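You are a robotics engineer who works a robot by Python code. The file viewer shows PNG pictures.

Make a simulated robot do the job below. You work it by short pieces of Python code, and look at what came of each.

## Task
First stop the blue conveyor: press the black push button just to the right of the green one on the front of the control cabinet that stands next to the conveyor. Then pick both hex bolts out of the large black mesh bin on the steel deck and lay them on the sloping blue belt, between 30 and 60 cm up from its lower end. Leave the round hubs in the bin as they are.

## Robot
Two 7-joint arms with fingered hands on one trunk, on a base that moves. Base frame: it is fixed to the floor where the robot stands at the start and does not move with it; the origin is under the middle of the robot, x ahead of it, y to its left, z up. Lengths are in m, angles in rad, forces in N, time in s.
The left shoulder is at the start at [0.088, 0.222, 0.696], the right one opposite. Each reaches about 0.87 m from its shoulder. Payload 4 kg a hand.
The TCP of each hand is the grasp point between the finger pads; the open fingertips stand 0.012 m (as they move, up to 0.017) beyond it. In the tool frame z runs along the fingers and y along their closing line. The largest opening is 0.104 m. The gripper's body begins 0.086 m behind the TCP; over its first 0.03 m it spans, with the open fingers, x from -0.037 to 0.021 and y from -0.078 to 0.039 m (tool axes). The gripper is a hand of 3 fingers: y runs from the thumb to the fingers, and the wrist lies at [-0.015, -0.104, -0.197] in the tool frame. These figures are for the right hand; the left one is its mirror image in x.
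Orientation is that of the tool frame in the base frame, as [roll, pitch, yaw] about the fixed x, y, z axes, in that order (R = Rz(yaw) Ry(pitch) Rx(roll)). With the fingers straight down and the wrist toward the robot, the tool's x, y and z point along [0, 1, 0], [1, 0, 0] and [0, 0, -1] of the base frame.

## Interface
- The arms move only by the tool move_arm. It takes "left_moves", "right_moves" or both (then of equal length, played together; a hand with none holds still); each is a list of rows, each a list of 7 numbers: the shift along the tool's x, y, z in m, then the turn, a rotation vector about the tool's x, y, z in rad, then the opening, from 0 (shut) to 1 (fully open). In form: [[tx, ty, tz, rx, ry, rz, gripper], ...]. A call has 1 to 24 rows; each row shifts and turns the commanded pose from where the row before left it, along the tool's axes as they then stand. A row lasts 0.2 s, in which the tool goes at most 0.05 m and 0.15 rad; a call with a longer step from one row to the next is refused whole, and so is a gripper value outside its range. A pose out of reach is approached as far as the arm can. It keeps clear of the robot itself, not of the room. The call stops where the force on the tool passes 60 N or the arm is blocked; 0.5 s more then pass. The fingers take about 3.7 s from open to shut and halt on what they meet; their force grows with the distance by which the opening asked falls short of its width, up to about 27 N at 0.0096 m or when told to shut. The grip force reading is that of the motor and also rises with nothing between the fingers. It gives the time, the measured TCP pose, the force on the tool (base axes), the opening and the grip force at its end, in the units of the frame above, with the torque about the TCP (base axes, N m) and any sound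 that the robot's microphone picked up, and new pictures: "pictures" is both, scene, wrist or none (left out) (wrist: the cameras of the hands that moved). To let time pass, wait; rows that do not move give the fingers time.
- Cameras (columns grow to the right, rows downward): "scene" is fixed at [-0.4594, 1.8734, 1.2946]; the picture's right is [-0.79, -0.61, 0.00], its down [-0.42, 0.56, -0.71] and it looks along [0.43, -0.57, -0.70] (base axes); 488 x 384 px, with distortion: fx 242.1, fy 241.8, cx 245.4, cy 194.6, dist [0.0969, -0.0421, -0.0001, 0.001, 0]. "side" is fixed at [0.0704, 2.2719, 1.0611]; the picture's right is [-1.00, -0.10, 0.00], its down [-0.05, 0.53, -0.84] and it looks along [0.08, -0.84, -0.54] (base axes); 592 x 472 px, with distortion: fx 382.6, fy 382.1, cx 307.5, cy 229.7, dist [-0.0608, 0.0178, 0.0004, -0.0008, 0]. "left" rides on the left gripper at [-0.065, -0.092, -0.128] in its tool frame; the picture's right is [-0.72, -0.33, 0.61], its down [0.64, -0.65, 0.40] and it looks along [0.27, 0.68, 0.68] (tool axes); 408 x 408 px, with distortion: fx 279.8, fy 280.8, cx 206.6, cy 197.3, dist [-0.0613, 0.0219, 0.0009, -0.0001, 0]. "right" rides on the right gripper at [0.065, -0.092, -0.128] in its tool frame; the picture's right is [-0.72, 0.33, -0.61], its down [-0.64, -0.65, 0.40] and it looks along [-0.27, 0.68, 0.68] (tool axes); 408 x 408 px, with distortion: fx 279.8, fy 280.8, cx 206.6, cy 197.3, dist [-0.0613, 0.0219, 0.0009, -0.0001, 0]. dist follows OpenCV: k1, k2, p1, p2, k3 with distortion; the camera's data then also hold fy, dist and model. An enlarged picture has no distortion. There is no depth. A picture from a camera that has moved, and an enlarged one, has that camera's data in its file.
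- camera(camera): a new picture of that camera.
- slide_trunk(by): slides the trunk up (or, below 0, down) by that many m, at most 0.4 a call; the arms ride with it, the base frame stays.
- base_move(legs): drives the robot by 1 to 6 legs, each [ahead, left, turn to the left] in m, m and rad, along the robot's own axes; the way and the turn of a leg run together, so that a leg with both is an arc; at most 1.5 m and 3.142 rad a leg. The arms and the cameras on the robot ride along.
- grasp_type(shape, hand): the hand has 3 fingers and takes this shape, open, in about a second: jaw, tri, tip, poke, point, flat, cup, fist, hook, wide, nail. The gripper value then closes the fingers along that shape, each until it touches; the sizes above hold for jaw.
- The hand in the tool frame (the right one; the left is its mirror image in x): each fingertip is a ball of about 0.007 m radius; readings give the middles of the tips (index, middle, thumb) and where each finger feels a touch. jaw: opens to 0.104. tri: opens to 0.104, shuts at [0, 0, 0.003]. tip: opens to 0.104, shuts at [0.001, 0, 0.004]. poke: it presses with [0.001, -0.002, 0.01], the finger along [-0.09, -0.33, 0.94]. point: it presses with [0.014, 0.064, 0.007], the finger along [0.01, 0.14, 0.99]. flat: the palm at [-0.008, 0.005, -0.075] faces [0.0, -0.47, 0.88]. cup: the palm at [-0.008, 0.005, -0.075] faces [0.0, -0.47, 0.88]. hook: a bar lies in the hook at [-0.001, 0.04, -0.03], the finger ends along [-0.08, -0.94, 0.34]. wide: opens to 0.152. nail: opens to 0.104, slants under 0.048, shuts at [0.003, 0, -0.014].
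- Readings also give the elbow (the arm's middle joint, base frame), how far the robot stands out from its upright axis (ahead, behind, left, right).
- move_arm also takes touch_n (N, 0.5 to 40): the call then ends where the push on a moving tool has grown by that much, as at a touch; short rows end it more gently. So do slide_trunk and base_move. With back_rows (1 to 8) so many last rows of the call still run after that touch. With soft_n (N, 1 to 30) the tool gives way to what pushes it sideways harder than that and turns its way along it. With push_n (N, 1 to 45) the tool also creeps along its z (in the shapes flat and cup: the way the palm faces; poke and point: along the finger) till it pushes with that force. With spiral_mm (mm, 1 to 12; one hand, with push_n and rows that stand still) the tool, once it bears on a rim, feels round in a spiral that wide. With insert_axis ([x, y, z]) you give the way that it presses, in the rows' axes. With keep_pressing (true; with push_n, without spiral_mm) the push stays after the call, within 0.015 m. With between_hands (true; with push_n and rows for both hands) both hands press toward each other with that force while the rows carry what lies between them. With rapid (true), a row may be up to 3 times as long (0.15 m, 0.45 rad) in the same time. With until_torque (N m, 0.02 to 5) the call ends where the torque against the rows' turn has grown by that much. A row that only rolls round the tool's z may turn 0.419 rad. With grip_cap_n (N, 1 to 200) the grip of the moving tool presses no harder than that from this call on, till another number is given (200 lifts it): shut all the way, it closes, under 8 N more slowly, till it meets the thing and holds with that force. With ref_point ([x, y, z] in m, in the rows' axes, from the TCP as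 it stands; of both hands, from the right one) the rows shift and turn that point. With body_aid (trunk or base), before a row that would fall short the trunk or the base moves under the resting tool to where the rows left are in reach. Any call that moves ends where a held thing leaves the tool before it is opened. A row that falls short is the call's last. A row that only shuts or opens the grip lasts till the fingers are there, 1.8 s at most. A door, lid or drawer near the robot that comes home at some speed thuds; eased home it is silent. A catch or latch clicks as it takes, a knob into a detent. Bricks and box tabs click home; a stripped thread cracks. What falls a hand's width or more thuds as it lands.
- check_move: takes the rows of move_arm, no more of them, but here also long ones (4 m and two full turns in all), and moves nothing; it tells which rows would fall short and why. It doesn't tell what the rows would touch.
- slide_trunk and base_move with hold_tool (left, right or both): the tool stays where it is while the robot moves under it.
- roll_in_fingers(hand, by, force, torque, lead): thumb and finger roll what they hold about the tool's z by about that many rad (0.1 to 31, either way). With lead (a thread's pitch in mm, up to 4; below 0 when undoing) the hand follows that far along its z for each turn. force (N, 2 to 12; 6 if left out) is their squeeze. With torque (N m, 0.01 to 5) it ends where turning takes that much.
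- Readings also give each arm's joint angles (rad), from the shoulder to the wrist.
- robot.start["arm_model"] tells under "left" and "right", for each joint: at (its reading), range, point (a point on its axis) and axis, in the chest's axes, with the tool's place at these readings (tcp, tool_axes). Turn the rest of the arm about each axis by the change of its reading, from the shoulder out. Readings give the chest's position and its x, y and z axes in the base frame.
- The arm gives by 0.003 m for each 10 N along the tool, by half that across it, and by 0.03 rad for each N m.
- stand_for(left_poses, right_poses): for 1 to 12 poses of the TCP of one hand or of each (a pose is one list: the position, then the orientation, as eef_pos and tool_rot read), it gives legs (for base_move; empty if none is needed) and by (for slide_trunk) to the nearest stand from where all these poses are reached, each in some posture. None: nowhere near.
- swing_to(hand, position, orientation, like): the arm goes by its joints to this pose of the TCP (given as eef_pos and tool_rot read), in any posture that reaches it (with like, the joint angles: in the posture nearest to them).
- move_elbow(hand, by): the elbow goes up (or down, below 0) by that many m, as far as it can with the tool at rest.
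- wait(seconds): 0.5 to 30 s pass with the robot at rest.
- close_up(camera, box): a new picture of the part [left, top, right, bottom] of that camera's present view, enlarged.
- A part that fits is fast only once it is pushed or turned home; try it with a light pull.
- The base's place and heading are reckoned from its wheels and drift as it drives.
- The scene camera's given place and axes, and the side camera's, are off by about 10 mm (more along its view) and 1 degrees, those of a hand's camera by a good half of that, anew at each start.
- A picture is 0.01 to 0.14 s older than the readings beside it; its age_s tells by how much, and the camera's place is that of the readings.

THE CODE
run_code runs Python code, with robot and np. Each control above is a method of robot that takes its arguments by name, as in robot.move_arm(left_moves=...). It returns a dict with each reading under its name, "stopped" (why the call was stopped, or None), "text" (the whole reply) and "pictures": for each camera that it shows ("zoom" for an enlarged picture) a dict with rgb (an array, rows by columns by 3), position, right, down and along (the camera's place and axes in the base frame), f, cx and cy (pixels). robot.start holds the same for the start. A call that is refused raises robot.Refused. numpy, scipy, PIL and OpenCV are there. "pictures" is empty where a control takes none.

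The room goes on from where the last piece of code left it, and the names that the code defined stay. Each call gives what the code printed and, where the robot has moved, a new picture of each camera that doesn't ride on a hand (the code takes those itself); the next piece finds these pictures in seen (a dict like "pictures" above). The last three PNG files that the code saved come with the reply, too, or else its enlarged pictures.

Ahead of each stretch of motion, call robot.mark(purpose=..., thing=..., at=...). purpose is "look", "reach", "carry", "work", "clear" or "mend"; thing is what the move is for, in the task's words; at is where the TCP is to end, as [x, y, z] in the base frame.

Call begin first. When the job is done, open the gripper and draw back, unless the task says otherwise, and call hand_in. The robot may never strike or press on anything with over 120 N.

Request:
begin()

```text
The code runs in /workdir/runs/start0.
t: 0.0
left_eef_pos: [0.4779, 0.3176, 0.773]
left_tool_rot: [3.139, -0.003, 1.571]
left_force: [0.0, 0.4, 0.1]
left_moment: [0.02, 0.0, -0.02]
left_grip_width: 0.1036
left_gripper_force: 0.0
left_shape: jaw
left_fingertips: [[-0.0061, 0.0576, 0.0033], [0.0111, 0.0592, 0.0039], [0.0005, -0.0599, 0.0019]]
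left_joint angles: [1.068, 1.412, -0.161, 1.923, 1.482, -1.862, 0.681]
left_elbow: [0.2316, 0.5079, 0.7386]
right_eef_pos: [0.489, -0.1369, 0.7559]
right_tool_rot: [3.14, 0.0, 1.571]
right_force: [-0.2, 0.9, 0.3]
right_moment: [0.01, 0.01, 0.01]
right_grip_width: 0.1035
right_gripper_force: 0.1
right_shape: jaw
right_fingertips: [[0.0061, 0.0578, 0.003], [-0.0104, 0.0584, 0.0041], [0.0003, -0.0595, 0.0025]]
right_joint angles: [1.484, 1.03, -0.586, 2.002, 1.358, -1.953, 1.143]
right_elbow: [0.3405, -0.4106, 0.7652]
trunk travel left (down, up): [-0.101, 0.839]
robot x, y, heading: [-0.0006, -0.0027, -0.002]
stands out: [0.565, 0.348, 0.581, 0.49]
chest position: [-0.0091, -0.0032, 0.6886]
chest axes: [[0.9999, -0.0001, 0.0123], [0.0001, 1.0, 0.0039], [-0.0123, -0.0039, 0.9999]]
at 0 s; pictures: scene, side
```

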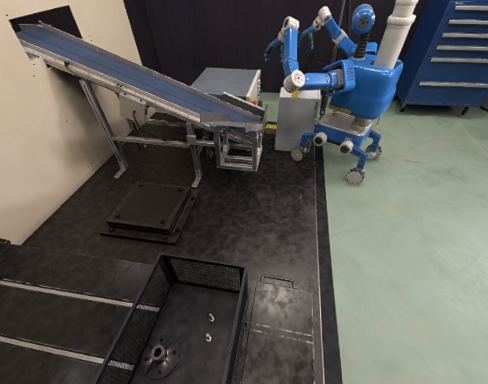

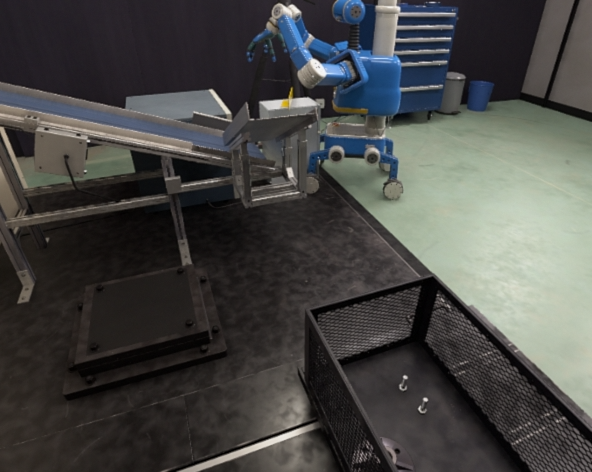

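```python
from PIL import Image
import cv2
print(robot.start.keys())
print(robot.start['arm_model'])
def save(p,name,s=2):
    im=Image.fromarray(np.asarray(p['rgb']).astype(np.uint8))
    im=im.resize((im.width*s,im.height*s),Image.LANCZOS); im.save(name)
L0=robot.camera(camera='left'); R0=robot.camera(camera='right')
print(L0['text'])
print({k:v for k,v in L0['pictures']['left'].items() if k!='rgb'})
save(L0['pictures']['left'],'l.png'); save(R0['pictures']['right'],'r.png')
save(robot.start['pictures']['scene'],'s.png')
```

```text
dict_keys(['stopped', 'text', 't', 'left_eef_pos', 'left_tool_rot', 'left_force', 'left_moment', 'left_grip_width', 'left_gripper_force', 'left_shape', 'left_fingertips', 'left_joint angles', 'left_elbow', 'right_eef_pos', 'right_tool_rot', 'right_force', 'right_moment', 'right_grip_width', 'right_gripper_force', 'right_shape', 'right_fingertips', 'right_joint angles', 'right_elbow', 'trunk travel left (down, up)', 'robot x, y, heading', 'stands out', 'chest position', 'chest axes', 'pictures', 'arm_model'])
{'left': {'at': [1.06849, 1.41267, -0.16022, 1.92318, 1.48161, -1.86157, 0.68103], 'range': [[-1.15192, 2.96706], [-0.40143, 2.56563], [-2.56563, 2.56563], [0.03491, 2.51327], [-2.86234, 2.86234], [-2.00713, 2.00713], [-3.00197, 3.00197]], 'point': [[0.0784, 0.1577, -0.0043], [0.0966, 0.2245, 0.0055], [0.1339, 0.3129, 0.0106], [0.2392, 0.5099, 0.0445], [0.3013, 0.4714, 0.1223], [0.3967, 0.3411, 0.2681], [0.4287, 0.3409, 0.2234]], 'axis': [[-0.0036, -0.9565, -0.2918], [0.4917, -0.2557, 0.8324], [-0.3883, -0.92, -0.0533], [0.691, -0.2525, -0.6774], [-0.4382, 0.5989, -0.6703], [-0.5111, -0.7795, -0.3623], [-0.5828, 0.0044, 0.8126]], 'slides': [False, False, False, False, False, False, False], 'tcp': [0.4964, 0.3249, 0.0685], 'tool_axes':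 [[-0.0007, 1.0, -0.0059], [0.9997, 0.0005, -0.0236], [-0.0236, -0.0059, -0.9997]]}, 'right': {'at': [1.48318, 1.02905, -0.58678, 2.00259, 1.35717, -1.9525, 1.14337], 'range': [[-1.15192, 2.96706], [-0.40143, 2.56563], [-2.56563, 2.56563], [0.03491, 2.51327], [-2.86234, 2.86234], [-2.00713, 2.00713], [-3.00197, 3.00197]], 'point': [[0.0784, -0.1523, -0.0031], [0.0992, -0.2167, 0.015], [0.1707, -0.2796, 0.0272], [0.3509, -0.4074, 0.0748], [0.3866, -0.3304, 0.1395], [0.4073, -0.1457, 0.2527], [0.4394, -0.146, 0.2081]], 'axis': [[0.0037, -0.9542, 0.2992], [-0.0992, -0.2981, -0.9494], [0.7445, -0.6552, 0.1279], [-0.4948, -0.413, 0.7646], [0.0954, 0.8487, 0.5202], [0.7392, -0.4104, 0.5341], [0.5833, -0.0066, -0.8123]], 'slides': [False, False, False, False, False, False, False], 'tcp': [0.5072, -0.1322, 0.053], 'tool_axes': [[0.0002, 1.0, -0.0079], [0.9997, -0.0004, -0.023], [-0.023, -0.0079, -0.9997]]}}
taken
{'position': array([0.3846, 0.2534, 0.9015]), 'right': array([-0.3261, -0.7189, -0.6138]), 'down': array([-0.6535,  0.6406, -0.4032]), 'along': array([ 0.6831,  0.2696, -0.6788]), 'f': 279.8, 'cx': 206.6, 'cy': 197.3, 'fy': 280.8, 'dist': array([-0.0613,  0.0219,  0.0009, -0.0001,  0.    ]), 'model': 'radial', 'age_s': 0.045}
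at 0 s; pictures: l.png, r.png, s.png
```

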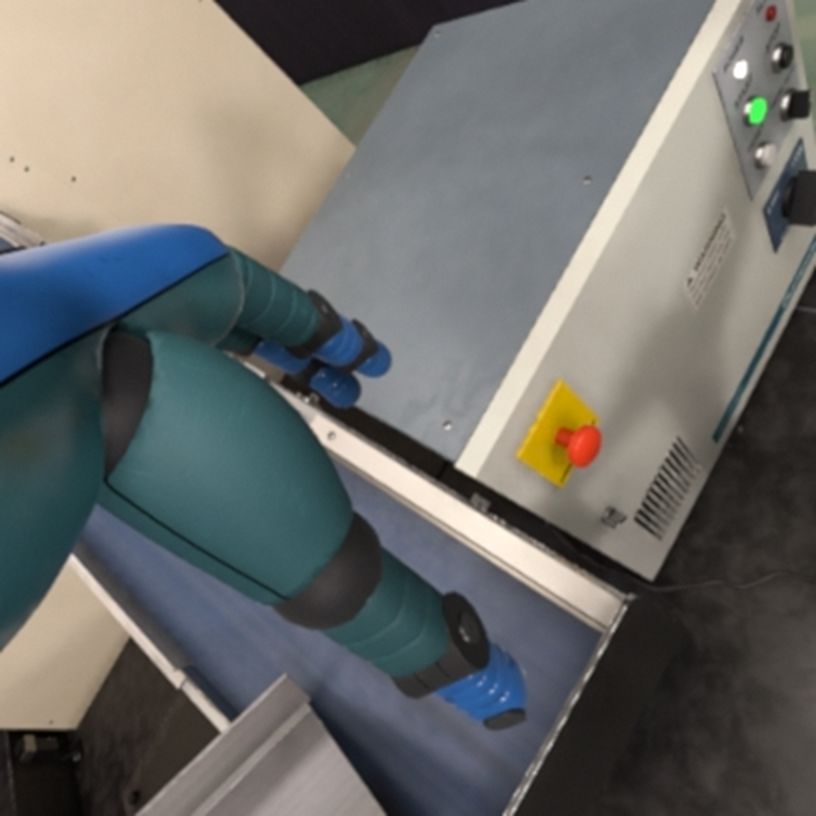

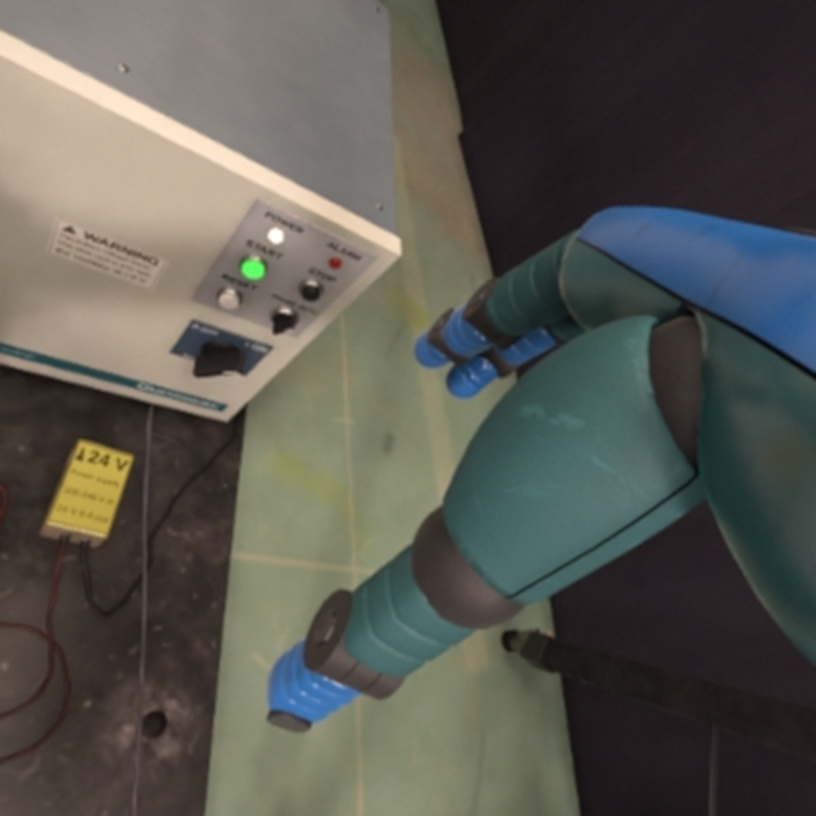

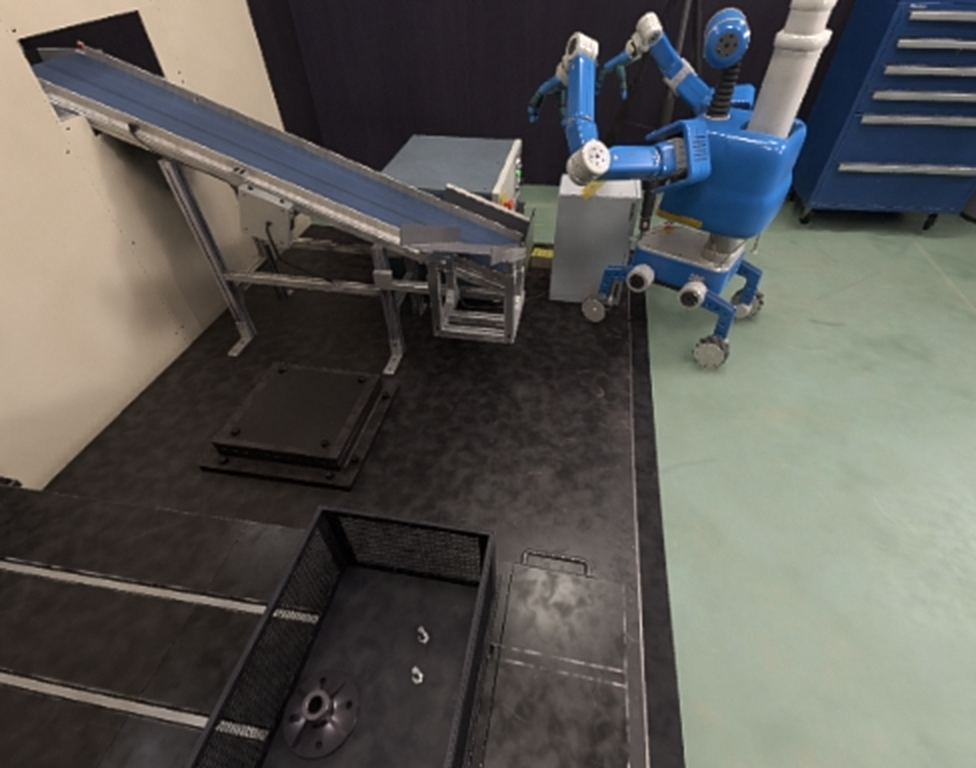

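```python
zr=robot.close_up(camera='right',box=[85,90,195,200]); zl=robot.close_up(camera='left',box=[318,0,408,110])
print(zr['text']); 
for z in (zr,zl): print({k:(v if k!='rgb' else v.shape) for k,v in z['pictures']['zoom'].items()})
save(zr['pictures']['zoom'],'zr.png'); save(zl['pictures']['zoom'],'zl.png')
save(robot.start['pictures']['side'],'sd.png')
```

```text
3.63 times; it has an f, cx and cy of its own
{'position': array([ 0.3972, -0.0745,  0.8836]), 'right': array([ 0.3239, -0.7195,  0.6143]), 'down': array([-0.6527, -0.64  , -0.4054]), 'along': array([ 0.6849, -0.2696, -0.6769]), 'f': 1015.5, 'cx': 449.9, 'cy': 397.1, 'age_s': 0.029, 'rgb': (408, 408, 3)}
{'position': array([0.3846, 0.2534, 0.9015]), 'right': array([-0.3261, -0.7189, -0.6138]), 'down': array([-0.6535,  0.6406, -0.4032]), 'along': array([ 0.6831,  0.2696, -0.6788]), 'f': 974.3, 'cx': -359.2, 'cy': 715.7, 'age_s': 0.045, 'rgb': (408, 408, 3)}
at 0 s; pictures: zr.png, zl.png, sd.png
```

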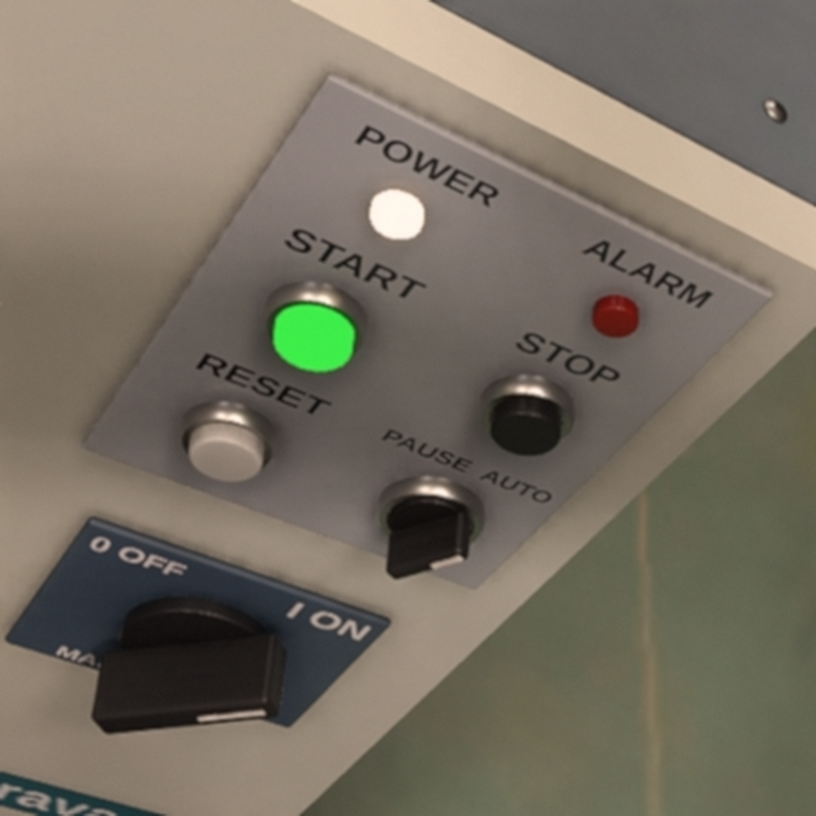

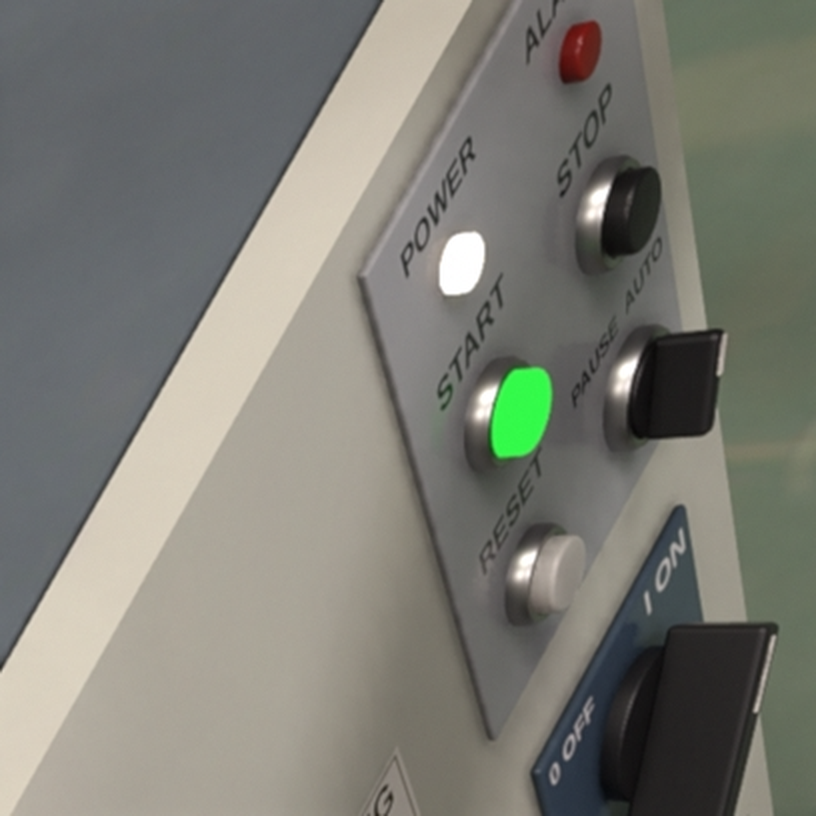

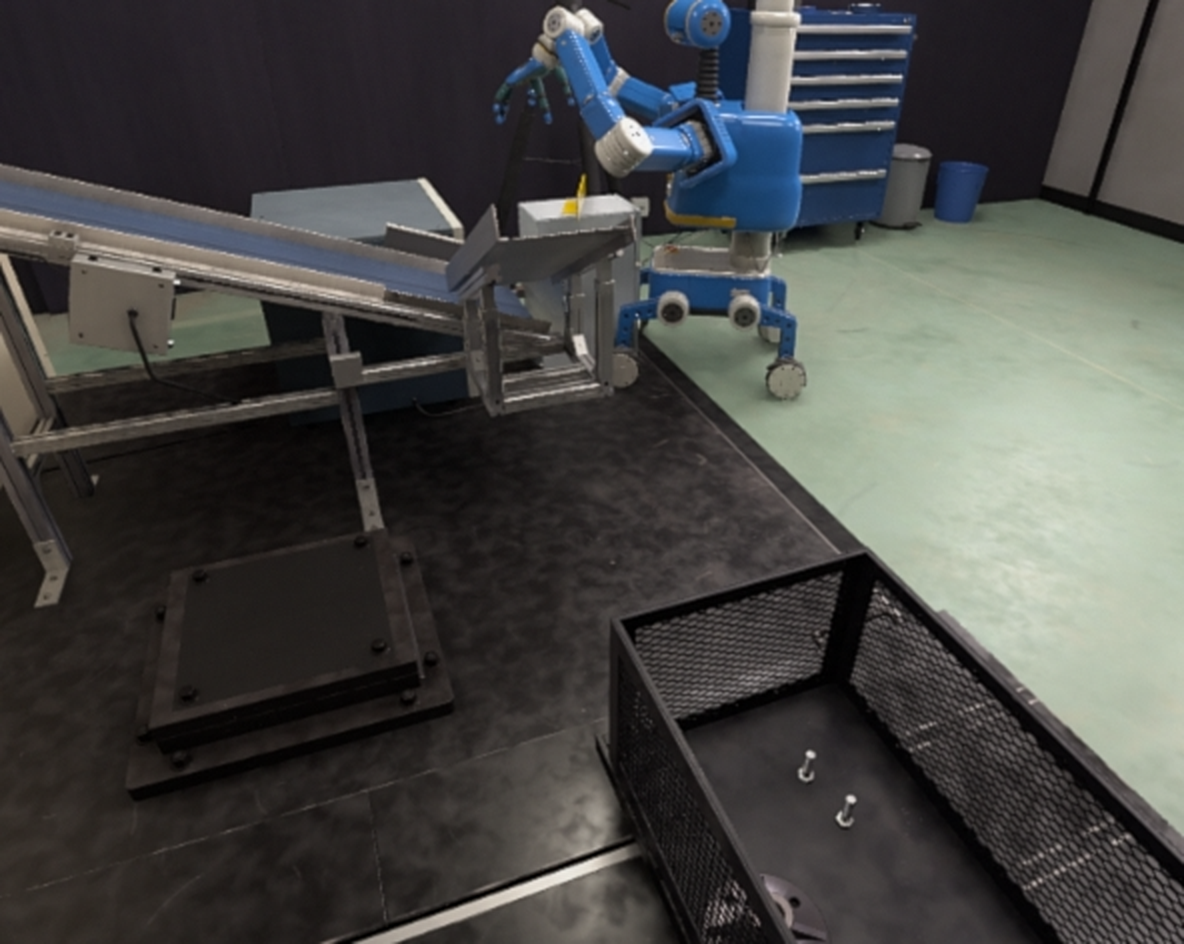

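```python
from scipy.spatial.transform import Rotation as Rot
np.set_printoptions(precision=4,suppress=True,linewidth=150)
def ray(p,u,v,s=2):
    # u,v in s-times scaled image
    u=(u+0.5)/s-0.5; v=(v+0.5)/s-0.5
    fx=p['f']; fy=p.get('fy',fx)
    if p.get('dist') is not None:
        K=np.array([[fx,0,p['cx']],[0,fy,p['cy']],[0,0,1]])
        x,y=cv2.undistortPoints(np.array([[[u,v]]],float),K,np.array(p['dist'],float))[0,0]
    else: x=(u-p['cx'])/fx; y=(v-p['cy'])/fy
    d=np.array(p['right'])*x+np.array(p['down'])*y+np.array(p['along'])
    return np.array(p['position'],float),d/np.linalg.norm(d)
def tri(*rays):
    A=np.zeros((3,3));b=np.zeros(3)
    for o,d in rays:
        M=np.eye(3)-np.outer(d,d);A+=M;b+=M@o
    x=np.linalg.solve(A,b)
    return x,[round(float(np.linalg.norm(np.cross(x-o,d))),4) for o,d in rays]
def onz(r,z):
    o,d=r; return o+d*(z-o[2])/d[2]
def proj(p,X,s=2):
    X=np.atleast_2d(X)-np.array(p['position'])
    c=np.stack([X@p['right'],X@p['down'],X@p['along']],1)
    fx=p['f']; fy=p.get('fy',fx)
    K=np.array([[fx,0,p['cx']],[0,fy,p['cy']],[0,0,1]])
    dist=np.array(p['dist'],float) if p.get('dist') is not None else np.zeros(5)
    uv=cv2.projectPoints(c,np.zeros(3),np.zeros(3),K,dist)[0][:,0]
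    return (uv+0.5)*s-0.5
ZR=zr['pictures']['zoom'];ZL=zl['pictures']['zoom']
F={'stop':((525,431),(643,209)),'start':((313,344),(532,411)),'reset':((225,458),(570,572)),'alarm':((615,320),(587,51)),'power':((396,214),(461,263)),
'TL':((331,75),(361,275)),'BL':((84,443),(492,738)),'mainTL':((92,518),(533,771)),'mainTR':((389,620),(683,507)),'knob':((463,557),(724,333))}
P={}
for k,(a,b) in F.items():
    P[k],e=tri(ray(ZR,*a),ray(ZL,*b)); print(k,P[k],e)
SC=robot.start['pictures']['scene'];SD=robot.start['pictures']['side']
z1=robot.close_up(camera='side',box=[360,350,460,430]); z2=robot.close_up(camera='scene',box=[165,295,255,366]); z3=robot.close_up(camera='scene',box=[170,60,330,186])
save(z1['pictures']['zoom'],'z1.png');save(z2['pictures']['zoom'],'z2.png');save(z3['pictures']['zoom'],'z3.png')
```

```text
stop [ 0.8511 -0.088   0.4427] [0.0013, 0.0013]
start [ 0.821  -0.0281  0.4422] [0.0008, 0.0008]
reset [ 0.8203 -0.0277  0.38  ] [0.0007, 0.0007]
alarm [ 0.8577 -0.0855  0.4932] [0.0013, 0.0013]
power [ 0.8285 -0.0243  0.4937] [0.0007, 0.0007]
TL [0.8173 0.0064 0.5238] [0.0006, 0.0006]
BL [0.8177 0.0077 0.3456] [0.0003, 0.0003]
mainTL [ 0.8248 -0.0056  0.3091] [0.0001, 0.0001]
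mainTR [ 0.8702 -0.0985  0.3097] [0.0016, 0.0016]
knob [ 0.845  -0.1003  0.3887] [0.0011, 0.0011]
at 0 s; pictures: z1.png, z2.png, z3.png
```

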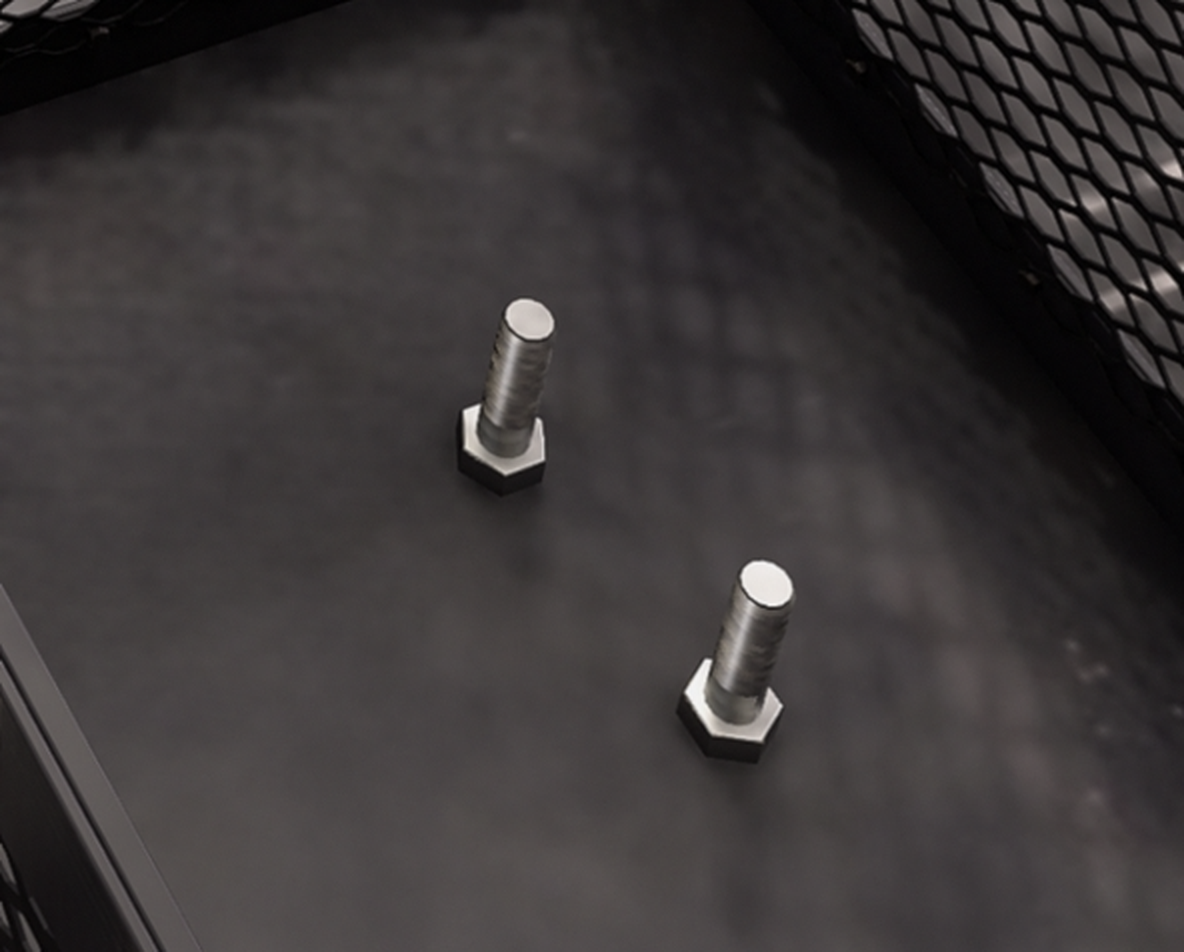

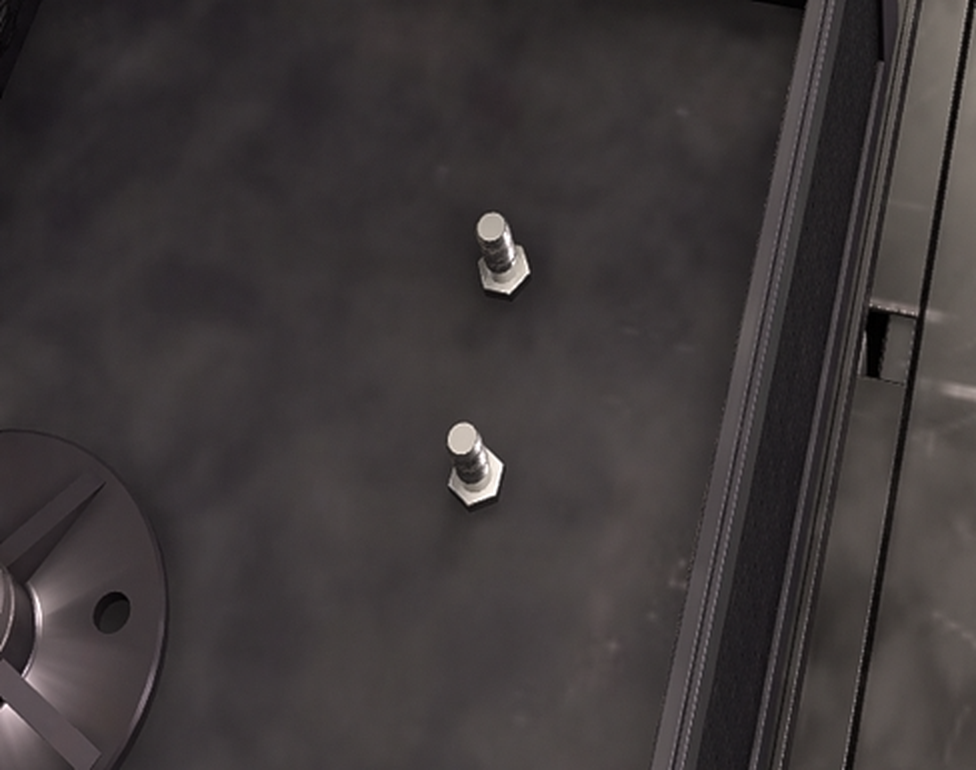

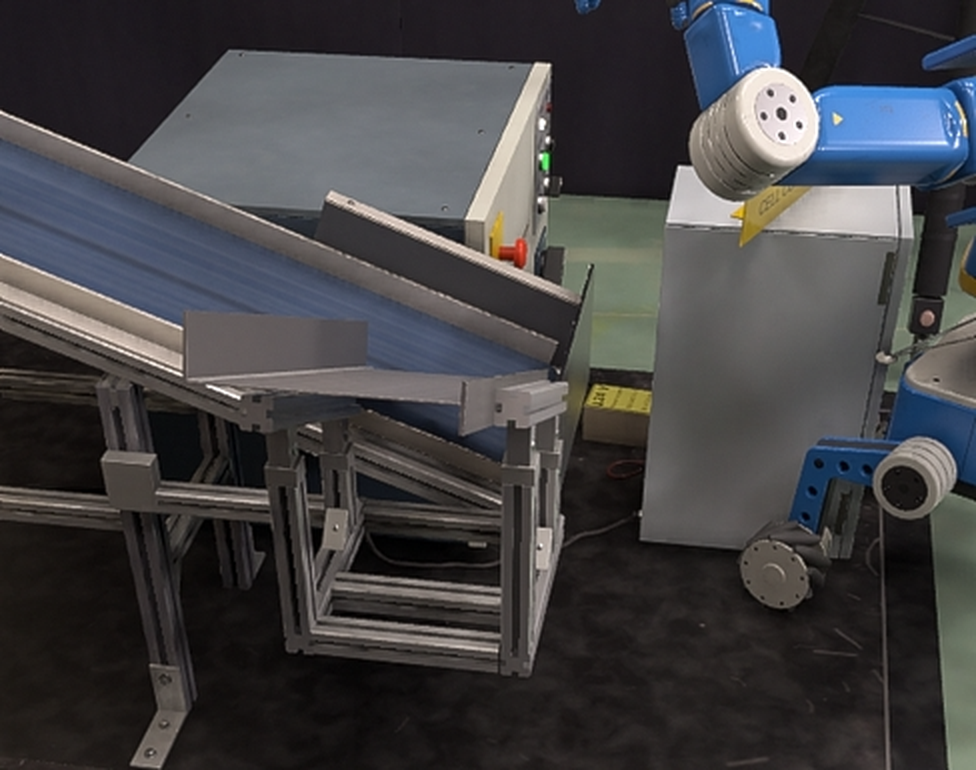

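```python
Z1=z1['pictures']['zoom'];Z2=z2['pictures']['zoom'];Z3=z3['pictures']['zoom']
print('bolt A tip',tri(ray(Z1,529,320),ray(Z2,491,227)))
print('bolt B tip',tri(ray(Z1,767,584),ray(Z2,462,438)))
print('bolt A headtop',tri(ray(Z1,503,440),ray(Z2,504,269)))
print('bolt B headtop',tri(ray(Z1,733,702),ray(Z2,476,477)))
for k,(a,b) in {'binFL':((614,620),(320,508)),'binFR':((866,551),(494,533))}.items():
    print(k,tri(ray(SD,*a),ray(SC,*b)))
def zoom(cam,box,name,s=2):
    p=robot.close_up(camera=cam,box=box)['pictures']['zoom']; save(p,name,s); return p
Z4=zoom('side',[180,70,360,214],'z4.png')
Z5=zoom('side',[230,0,330,80],'z5.png')
Z6=zoom('scene',[250,0,340,71],'z6.png')
```

```text
bolt A tip (array([-0.1158,  1.6587,  0.2476]), [0.0042, 0.0042])
bolt B tip (array([-0.1569,  1.7173,  0.2476]), [0.0043, 0.0043])
bolt A headtop (array([-0.1163,  1.6581,  0.2046]), [0.0045, 0.0045])
bolt B headtop (array([-0.1573,  1.717 ,  0.2053]), [0.0048, 0.0048])
binFL (array([0.1305, 1.6567, 0.4545]), [0.0035, 0.0035])
binFR (array([-0.174 ,  1.4913,  0.4445]), [0.0012, 0.0012])
at 0 s; pictures: z4.png, z5.png, z6.png
```

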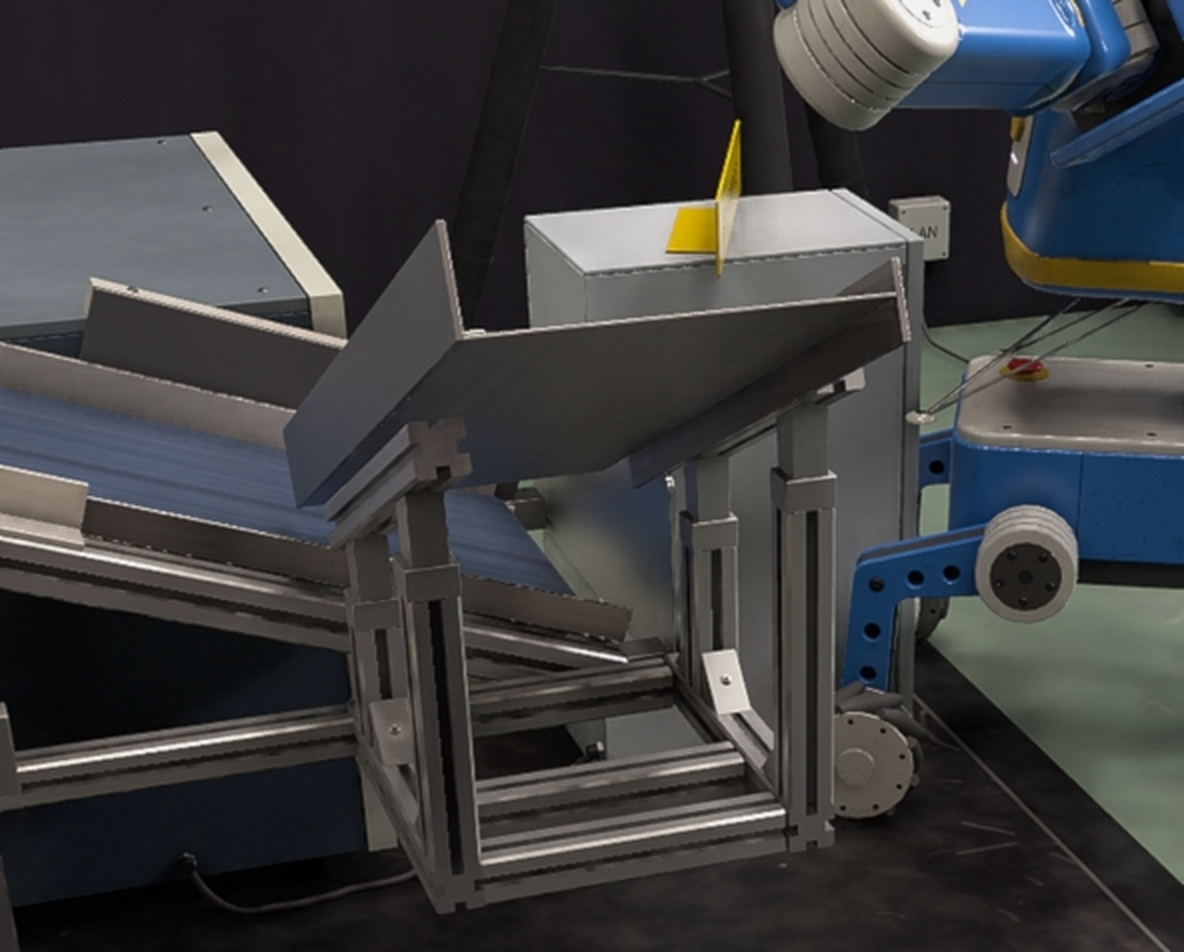

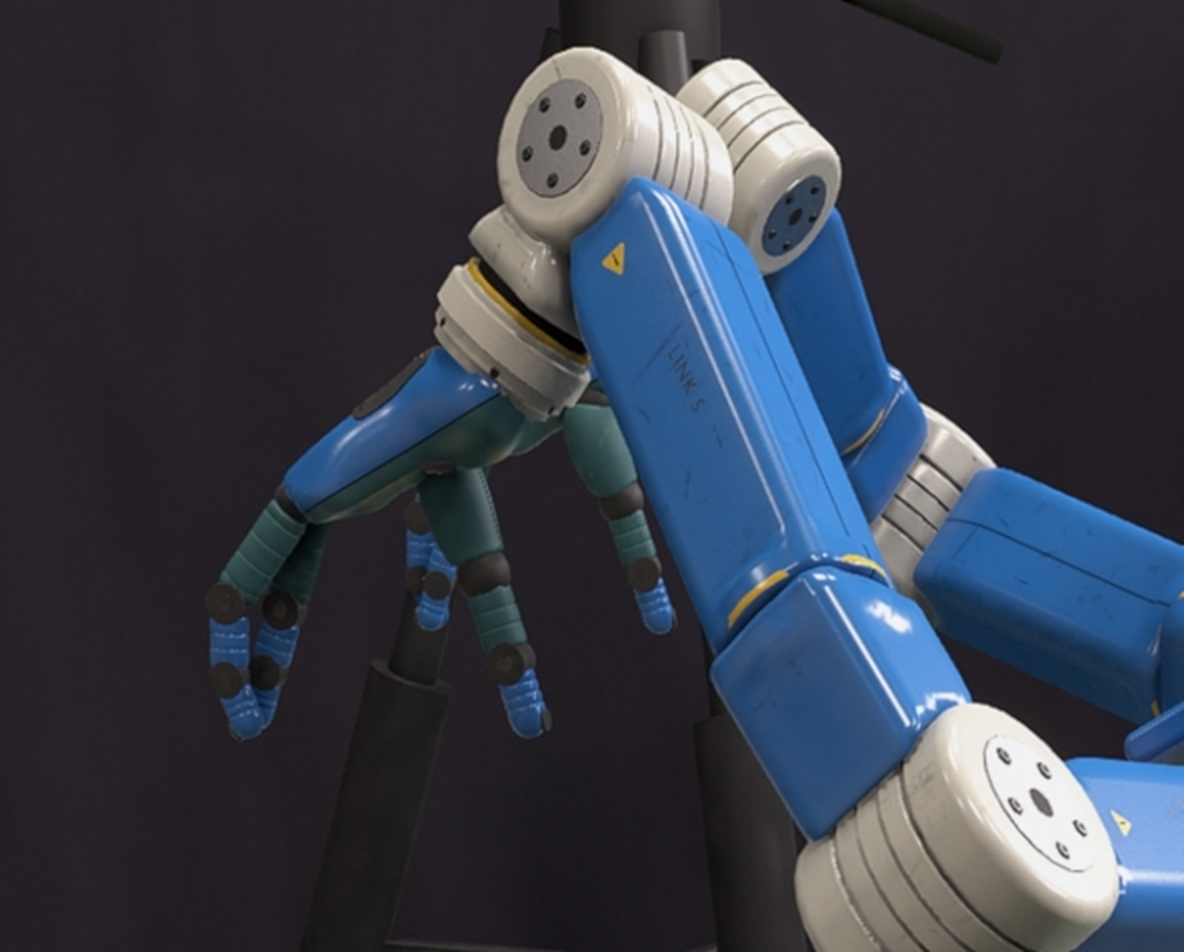

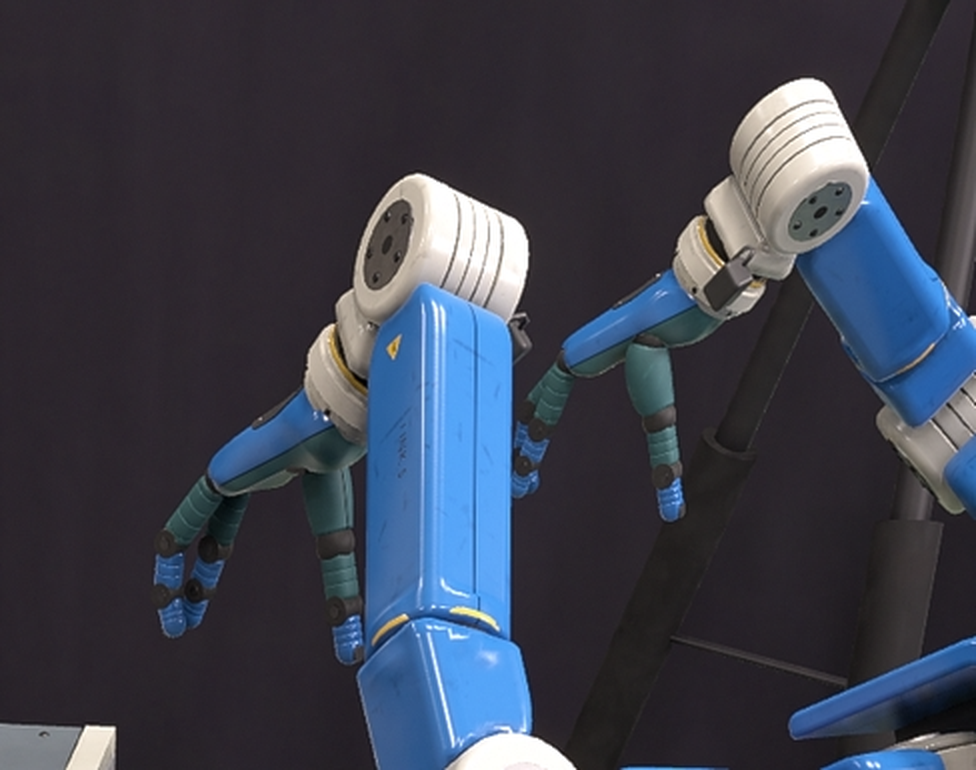

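```python
S0=robot.start
def pose(r,h): return np.array(r[h+'_eef_pos']),Rot.from_euler('xyz',r[h+'_tool_rot']).as_matrix()
def tips(r,h):
    p,R=pose(r,h); return p+np.array(r[h+'_fingertips'])@R.T
tl=tips(S0,'left');tr=tips(S0,'right')
print(proj(Z5,tl),proj(Z5,tr));print(proj(Z6,tl),proj(Z6,tr))
Z7=zoom('side',[290,260,450,388],'z7.png')
Z8=zoom('scene',[140,240,270,342],'z8.png')
Z9=zoom('scene',[0,0,240,189],'z9.png')
```

```text
[[272.1943 726.8544]
 [259.5297 734.6192]
 [542.8314 730.759 ]] [[444.2074 626.3361]
 [449.1897 624.2457]
 [672.448  627.2036]]
[[204.0008 622.3509]
 [186.4092 629.6976]
 [361.0388 659.8807]] [[528.8751 493.256 ]
 [538.9552 489.8122]
 [680.7798 518.9572]]
at 0 s; pictures: z7.png, z8.png, z9.png
```

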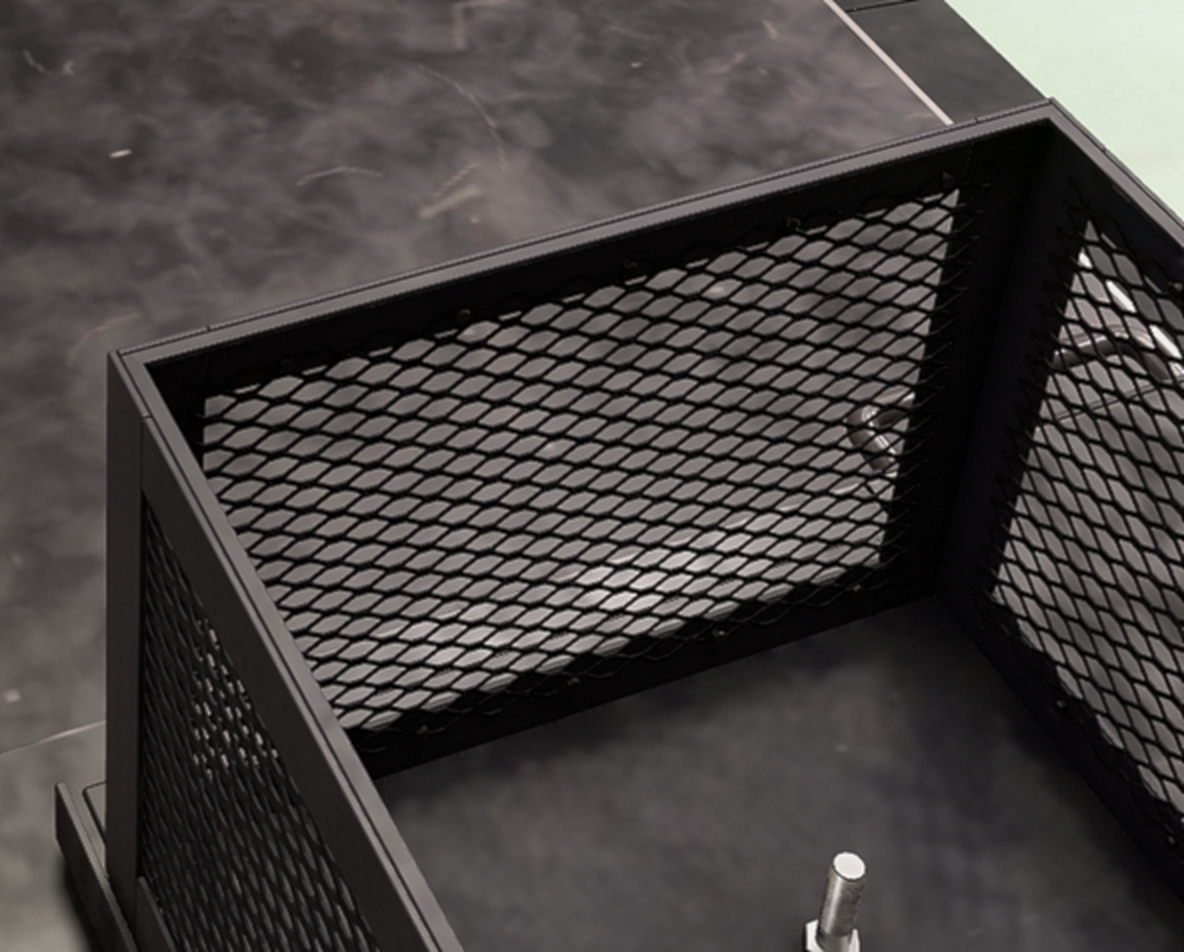

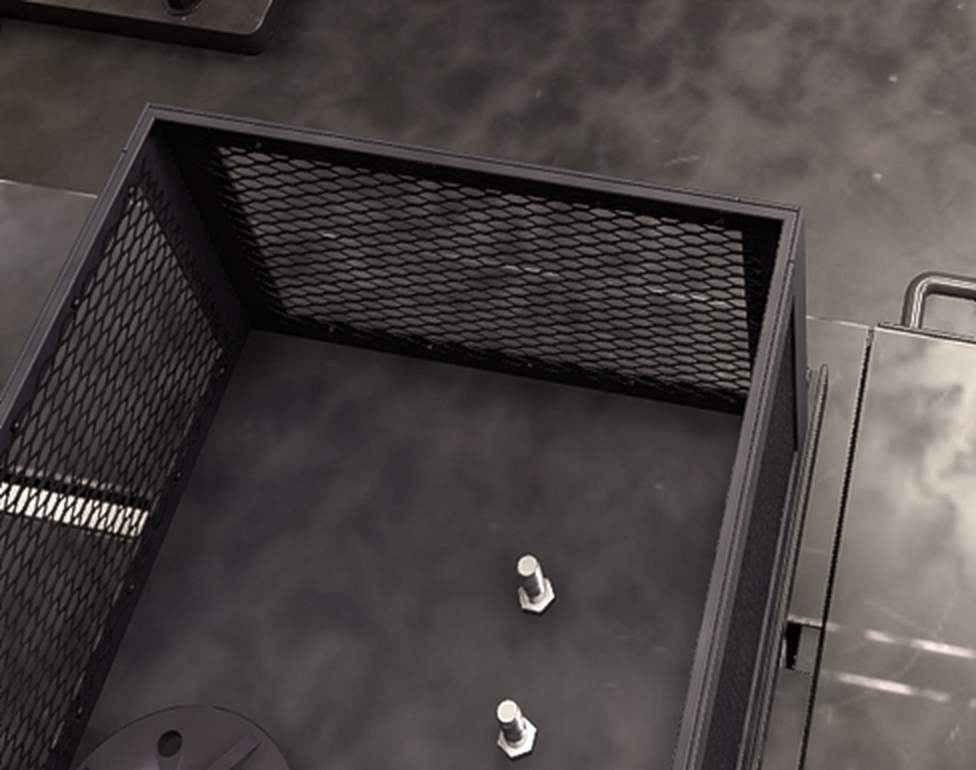

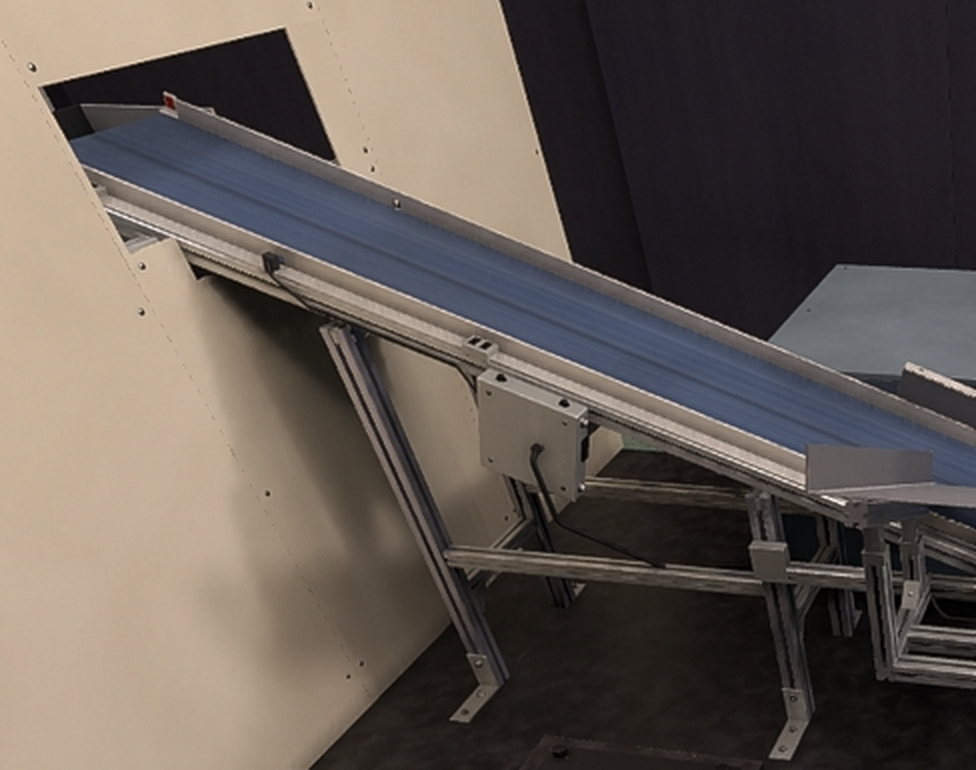

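```python
from scipy.optimize import least_squares
PL0=L0['pictures']['left'];PR0=R0['pictures']['right']
CAL={c:np.zeros(6) for c in ('scene','side','left','right')}
def cor(p,cam,cal=None):
    c=(cal or CAL)[cam]
    A=np.stack([p['right'],p['down'],p['along']],1); U,_,Vt=np.linalg.svd(A);A=U@Vt
    A2=A@Rot.from_rotvec(c[:3]).as_matrix()
    q=dict(p); q['right'],q['down'],q['along']=A2.T; q['position']=np.array(p['position'])+A@c[3:]
    return q
obs={ # name: list of (cam,pic,u,v)
'lm':[('side',Z5,245,724),('scene',Z6,174,626)],
'lt':[('side',Z5,527,722),('scene',Z6,347,653)],
'rt':[('side',Z5,659,620),('scene',Z6,672,511)],
's1':[('side',Z4,161,142),('scene',Z3,511,67),('right',ZR,775,110)],
's2':[('side',Z4,207,208),('scene',Z3,481,131),('right',PR0,123,68),('left',PL0,587,181)],
's3':[('side',Z4,263,290),('scene',Z3,444,208),('left',PL0,447,425)],
'cabFR':[('side',Z4,217,131),('scene',Z3,551,63),('right',PR0,401,240)],
'A':[('side',Z1,529,320),('scene',Z2,491,227)],
'B':[('side',Z1,767,584),('scene',Z2,462,438)],
'binFL':[('side',Z7,146,365),('scene',Z8,156,119)],
'binFR':[('side',Z7,1049,118),('scene',Z8,781,220)],
'c1':[('side',Z4,726,680),('scene',Z3,540,546)],
'c2':[('side',Z4,394,730),('scene',Z3,335,527)],
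'pl':[('side',Z4,92,278),('scene',Z3,331,192)],
'plscrew':[('side',Z4,133,289),('scene',Z3,351,203),('left',PL0,331,435)],
}
for k,(a,b) in F.items(): obs[k]=[('right',ZR,*a),('left',ZL,*b)]
known={'lm':tl[1],'lt':tl[2],'rt':tr[2]}
def BA(obs,known,same_z=()):
    names=list(obs); cams=list(CAL)
    X0=np.array([tri(*[ray(cor(p,c),u,v) for c,p,u,v in obs[n]])[0] if len(obs[n])>1 else known[n] for n in names])
    def res(x):
        cal={c:x[6*i:6*i+6] for i,c in enumerate(cams)}; X=x[24:].reshape(-1,3); r=[]
        for c in cams:
            k=1 if c in('scene','side') else 0.6
            r+=list(cal[c][:3]/(0.011*k))+list(cal[c][3:]/(np.array([0.006,0.006,0.01])*k))
        for n,Xn in zip(names,X):
            for c,p,u,v in obs[n]:
                r+=list((proj(cor(p,c,cal),Xn)[0]-[u,v])/1.5)
            if n in known: r+=list((Xn-known[n])/0.002)
        for a,b in same_z: r.append((X[names.index(a),2]-X[names.index(b),2])/0.001)
        return np.array(r)
    s=least_squares(res,np.r_[np.concatenate([CAL[c] for c in cams]),X0.ravel()],x_scale=0.01)
    print('cost',s.cost,len(s.fun))
    return {c:s.x[6*i:6*i+6] for i,c in enumerate(cams)},dict(zip(names,s.x[24:].reshape(-1,3)))
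CAL,X=BA(obs,known,[('A','B'),('binFL','binFR'),('s1','s2'),('s2','s3'),('stop','start'),('mainTL','mainTR')])
print(CAL)
for k,v in X.items(): print(k,v)
for a,b in (('s1','s3'),('binFR','binFL'),('c1','c2'),('mainTR','mainTL')):
    d=X[b]-X[a]; print(a,b,np.degrees(np.arctan2(d[1],d[0])),np.linalg.norm(d))
```

```text
cost 27.204622337216666 151
{'scene': array([ 0.0048, -0.007 ,  0.012 ,  0.0081,  0.0053,  0.0079]), 'side': array([-0.0014,  0.0061, -0.0031, -0.0033, -0.0009,  0.0001]), 'left': array([-0.0035,  0.0015, -0.0057,  0.0012,  0.0023, -0.0002]), 'right': array([-0.0079,  0.0009,  0.008 ,  0.0007,  0.0034,  0.0048])}
lm [0.5375 0.329  0.7701]
lt [0.4192 0.3191 0.7718]
rt [ 0.4293 -0.1367  0.7534]
s1 [ 0.9348 -0.0891  0.5271]
s2 [0.8165 0.1487 0.5277]
s3 [0.6978 0.3858 0.5277]
cabFR [ 0.8953 -0.1276  0.5343]
A [-0.1154  1.6614  0.2562]
B [-0.1559  1.7195  0.2563]
binFL [0.1234 1.6542 0.4558]
binFR [-0.1725  1.5064  0.4563]
c1 [0.2904 0.7513 0.3818]
c2 [0.4911 0.8533 0.3825]
pl [0.7894 0.494  0.5625]
plscrew [0.7615 0.4896 0.5544]
stop [ 0.8623 -0.0962  0.4277]
start [ 0.8311 -0.0346  0.4277]
reset [ 0.8298 -0.0341  0.3646]
alarm [ 0.8698 -0.0939  0.4789]
power [ 0.8395 -0.0309  0.4799]
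TL [0.8283 0.0006 0.5106]
BL [0.827  0.0021 0.3294]
mainTL [ 0.834  -0.0114  0.2923]
mainTR [ 0.8806 -0.1068  0.2923]
knob [ 0.8552 -0.1085  0.3731]
s1 s3 116.51970965803633 0.5307232020331764
binFR binFL 26.55053271098446 0.3307120887354157
c1 c2 26.944811314560955 0.22513751018372496
mainTR mainTL 116.07334667779882 0.1061670273172265
at 0 s; pictures: none, as the robot has not moved
```

```python
TH=np.radians(26.5); RW=Rot.from_euler('z',TH).as_matrix()
rm=lambda x: RW.T@np.array(x,float); bs=lambda x: RW@np.array(x,float)
def T(*o):
    x,e=tri(*[ray(cor(p,c),u,v) for c,p,u,v in o]); return rm(x),e
def OZ(c,p,u,v,z): return rm(onz(ray(cor(p,c),u,v),z))
for k,v in X.items(): print(k,rm(v))
print('box top near-left',T(('side',Z4,584,274),('scene',Z3,666,224)))
print('box top far-left',T(('side',Z4,525,217),('scene',Z3,678,166)))
print('box top near-right',T(('side',Z4,923,239),('scene',Z3,914,237)))
print('sign bottom near',T(('side',Z4,720,276),('scene',Z3,741,247)))
print('chute top left',T(('side',Z4,441,220),('scene',Z3,185,311)))
print('chute low left',T(('side',Z4,285,430),('scene',Z3,366,321)))
print('chute top right',T(('side',Z4,896,258),('scene',Z3,463,381)))
print('chute frame bot L',T(('side',Z4,440,912),('scene',Z3,287,652)))
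print('chute frame bot R',T(('side',Z4,833,845),('scene',Z3,531,675)))
print('wheel',T(('side',Z4,856,767),('scene',Z3,772,576)))
print('box bottom',OZ('scene',Z3,641,541,0),OZ('scene',Z3,851,558,0))
Z10=zoom('side',[0,60,240,251],'z10.png')
Z11=zoom('scene',[200,240,383,384],'z11.png')
Z12=zoom('scene',[270,0,488,190],'z12.png')
```

```text
lm [0.6278 0.0546 0.7701]
lt [0.5175 0.0985 0.7718]
rt [ 0.3232 -0.3139  0.7534]
s1 [ 0.7968 -0.4968  0.5271]
s2 [ 0.797  -0.2312  0.5277]
s3 [0.7966 0.0339 0.5277]
cabFR [ 0.7443 -0.5136  0.5343]
A [0.638  1.5383 0.2562]
B [0.6277 1.6084 0.2563]
binFL [0.8485 1.4254 0.4558]
binFR [0.5178 1.4251 0.4563]
c1 [0.5951 0.5428 0.3818]
c2 [0.8202 0.5445 0.3825]
pl [0.9268 0.0899 0.5625]
plscrew [0.9    0.0983 0.5544]
stop [ 0.7287 -0.4708  0.4277]
start [ 0.7284 -0.4018  0.4277]
reset [ 0.7274 -0.4007  0.3646]
alarm [ 0.7365 -0.4721  0.4789]
power [ 0.7376 -0.4022  0.4799]
TL [ 0.7416 -0.3691  0.5106]
BL [ 0.7411 -0.3671  0.3294]
mainTL [ 0.7413 -0.3823  0.2923]
mainTR [ 0.7405 -0.4885  0.2923]
knob [ 0.7169 -0.4787  0.3731]
box top near-left (array([ 0.5212, -0.0328,  0.4978]), [0.0, 0.0])
box top far-left (array([ 0.5216, -0.2201,  0.5009]), [0.0, 0.0])
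box top near-right (array([ 0.2121, -0.0382,  0.4987]), [0.0001, 0.0001])
sign bottom near (array([0.4235, 0.034 , 0.5035]), [0.0007, 0.0007])
chute top left (array([0.8309, 0.854 , 0.7741]), [0.0001, 0.0001])
chute low left (array([0.833 , 0.3127, 0.5079]), [0.0001, 0.0001])
chute top right (array([0.6129, 0.8699, 0.7423]), [0.0006, 0.0006])
chute frame bot L (array([0.833 , 0.7108, 0.3381]), [0.0003, 0.0003])
chute frame bot R (array([0.5794, 0.7017, 0.3334]), [0.0009, 0.0009])
wheel (array([0.3269, 0.1049, 0.073 ]), [0.0002, 0.0002])
box bottom [ 0.521  -0.0618  0.    ] [ 0.2071 -0.0685  0.    ]
at 0 s; pictures: z10.png, z11.png, z12.png
```

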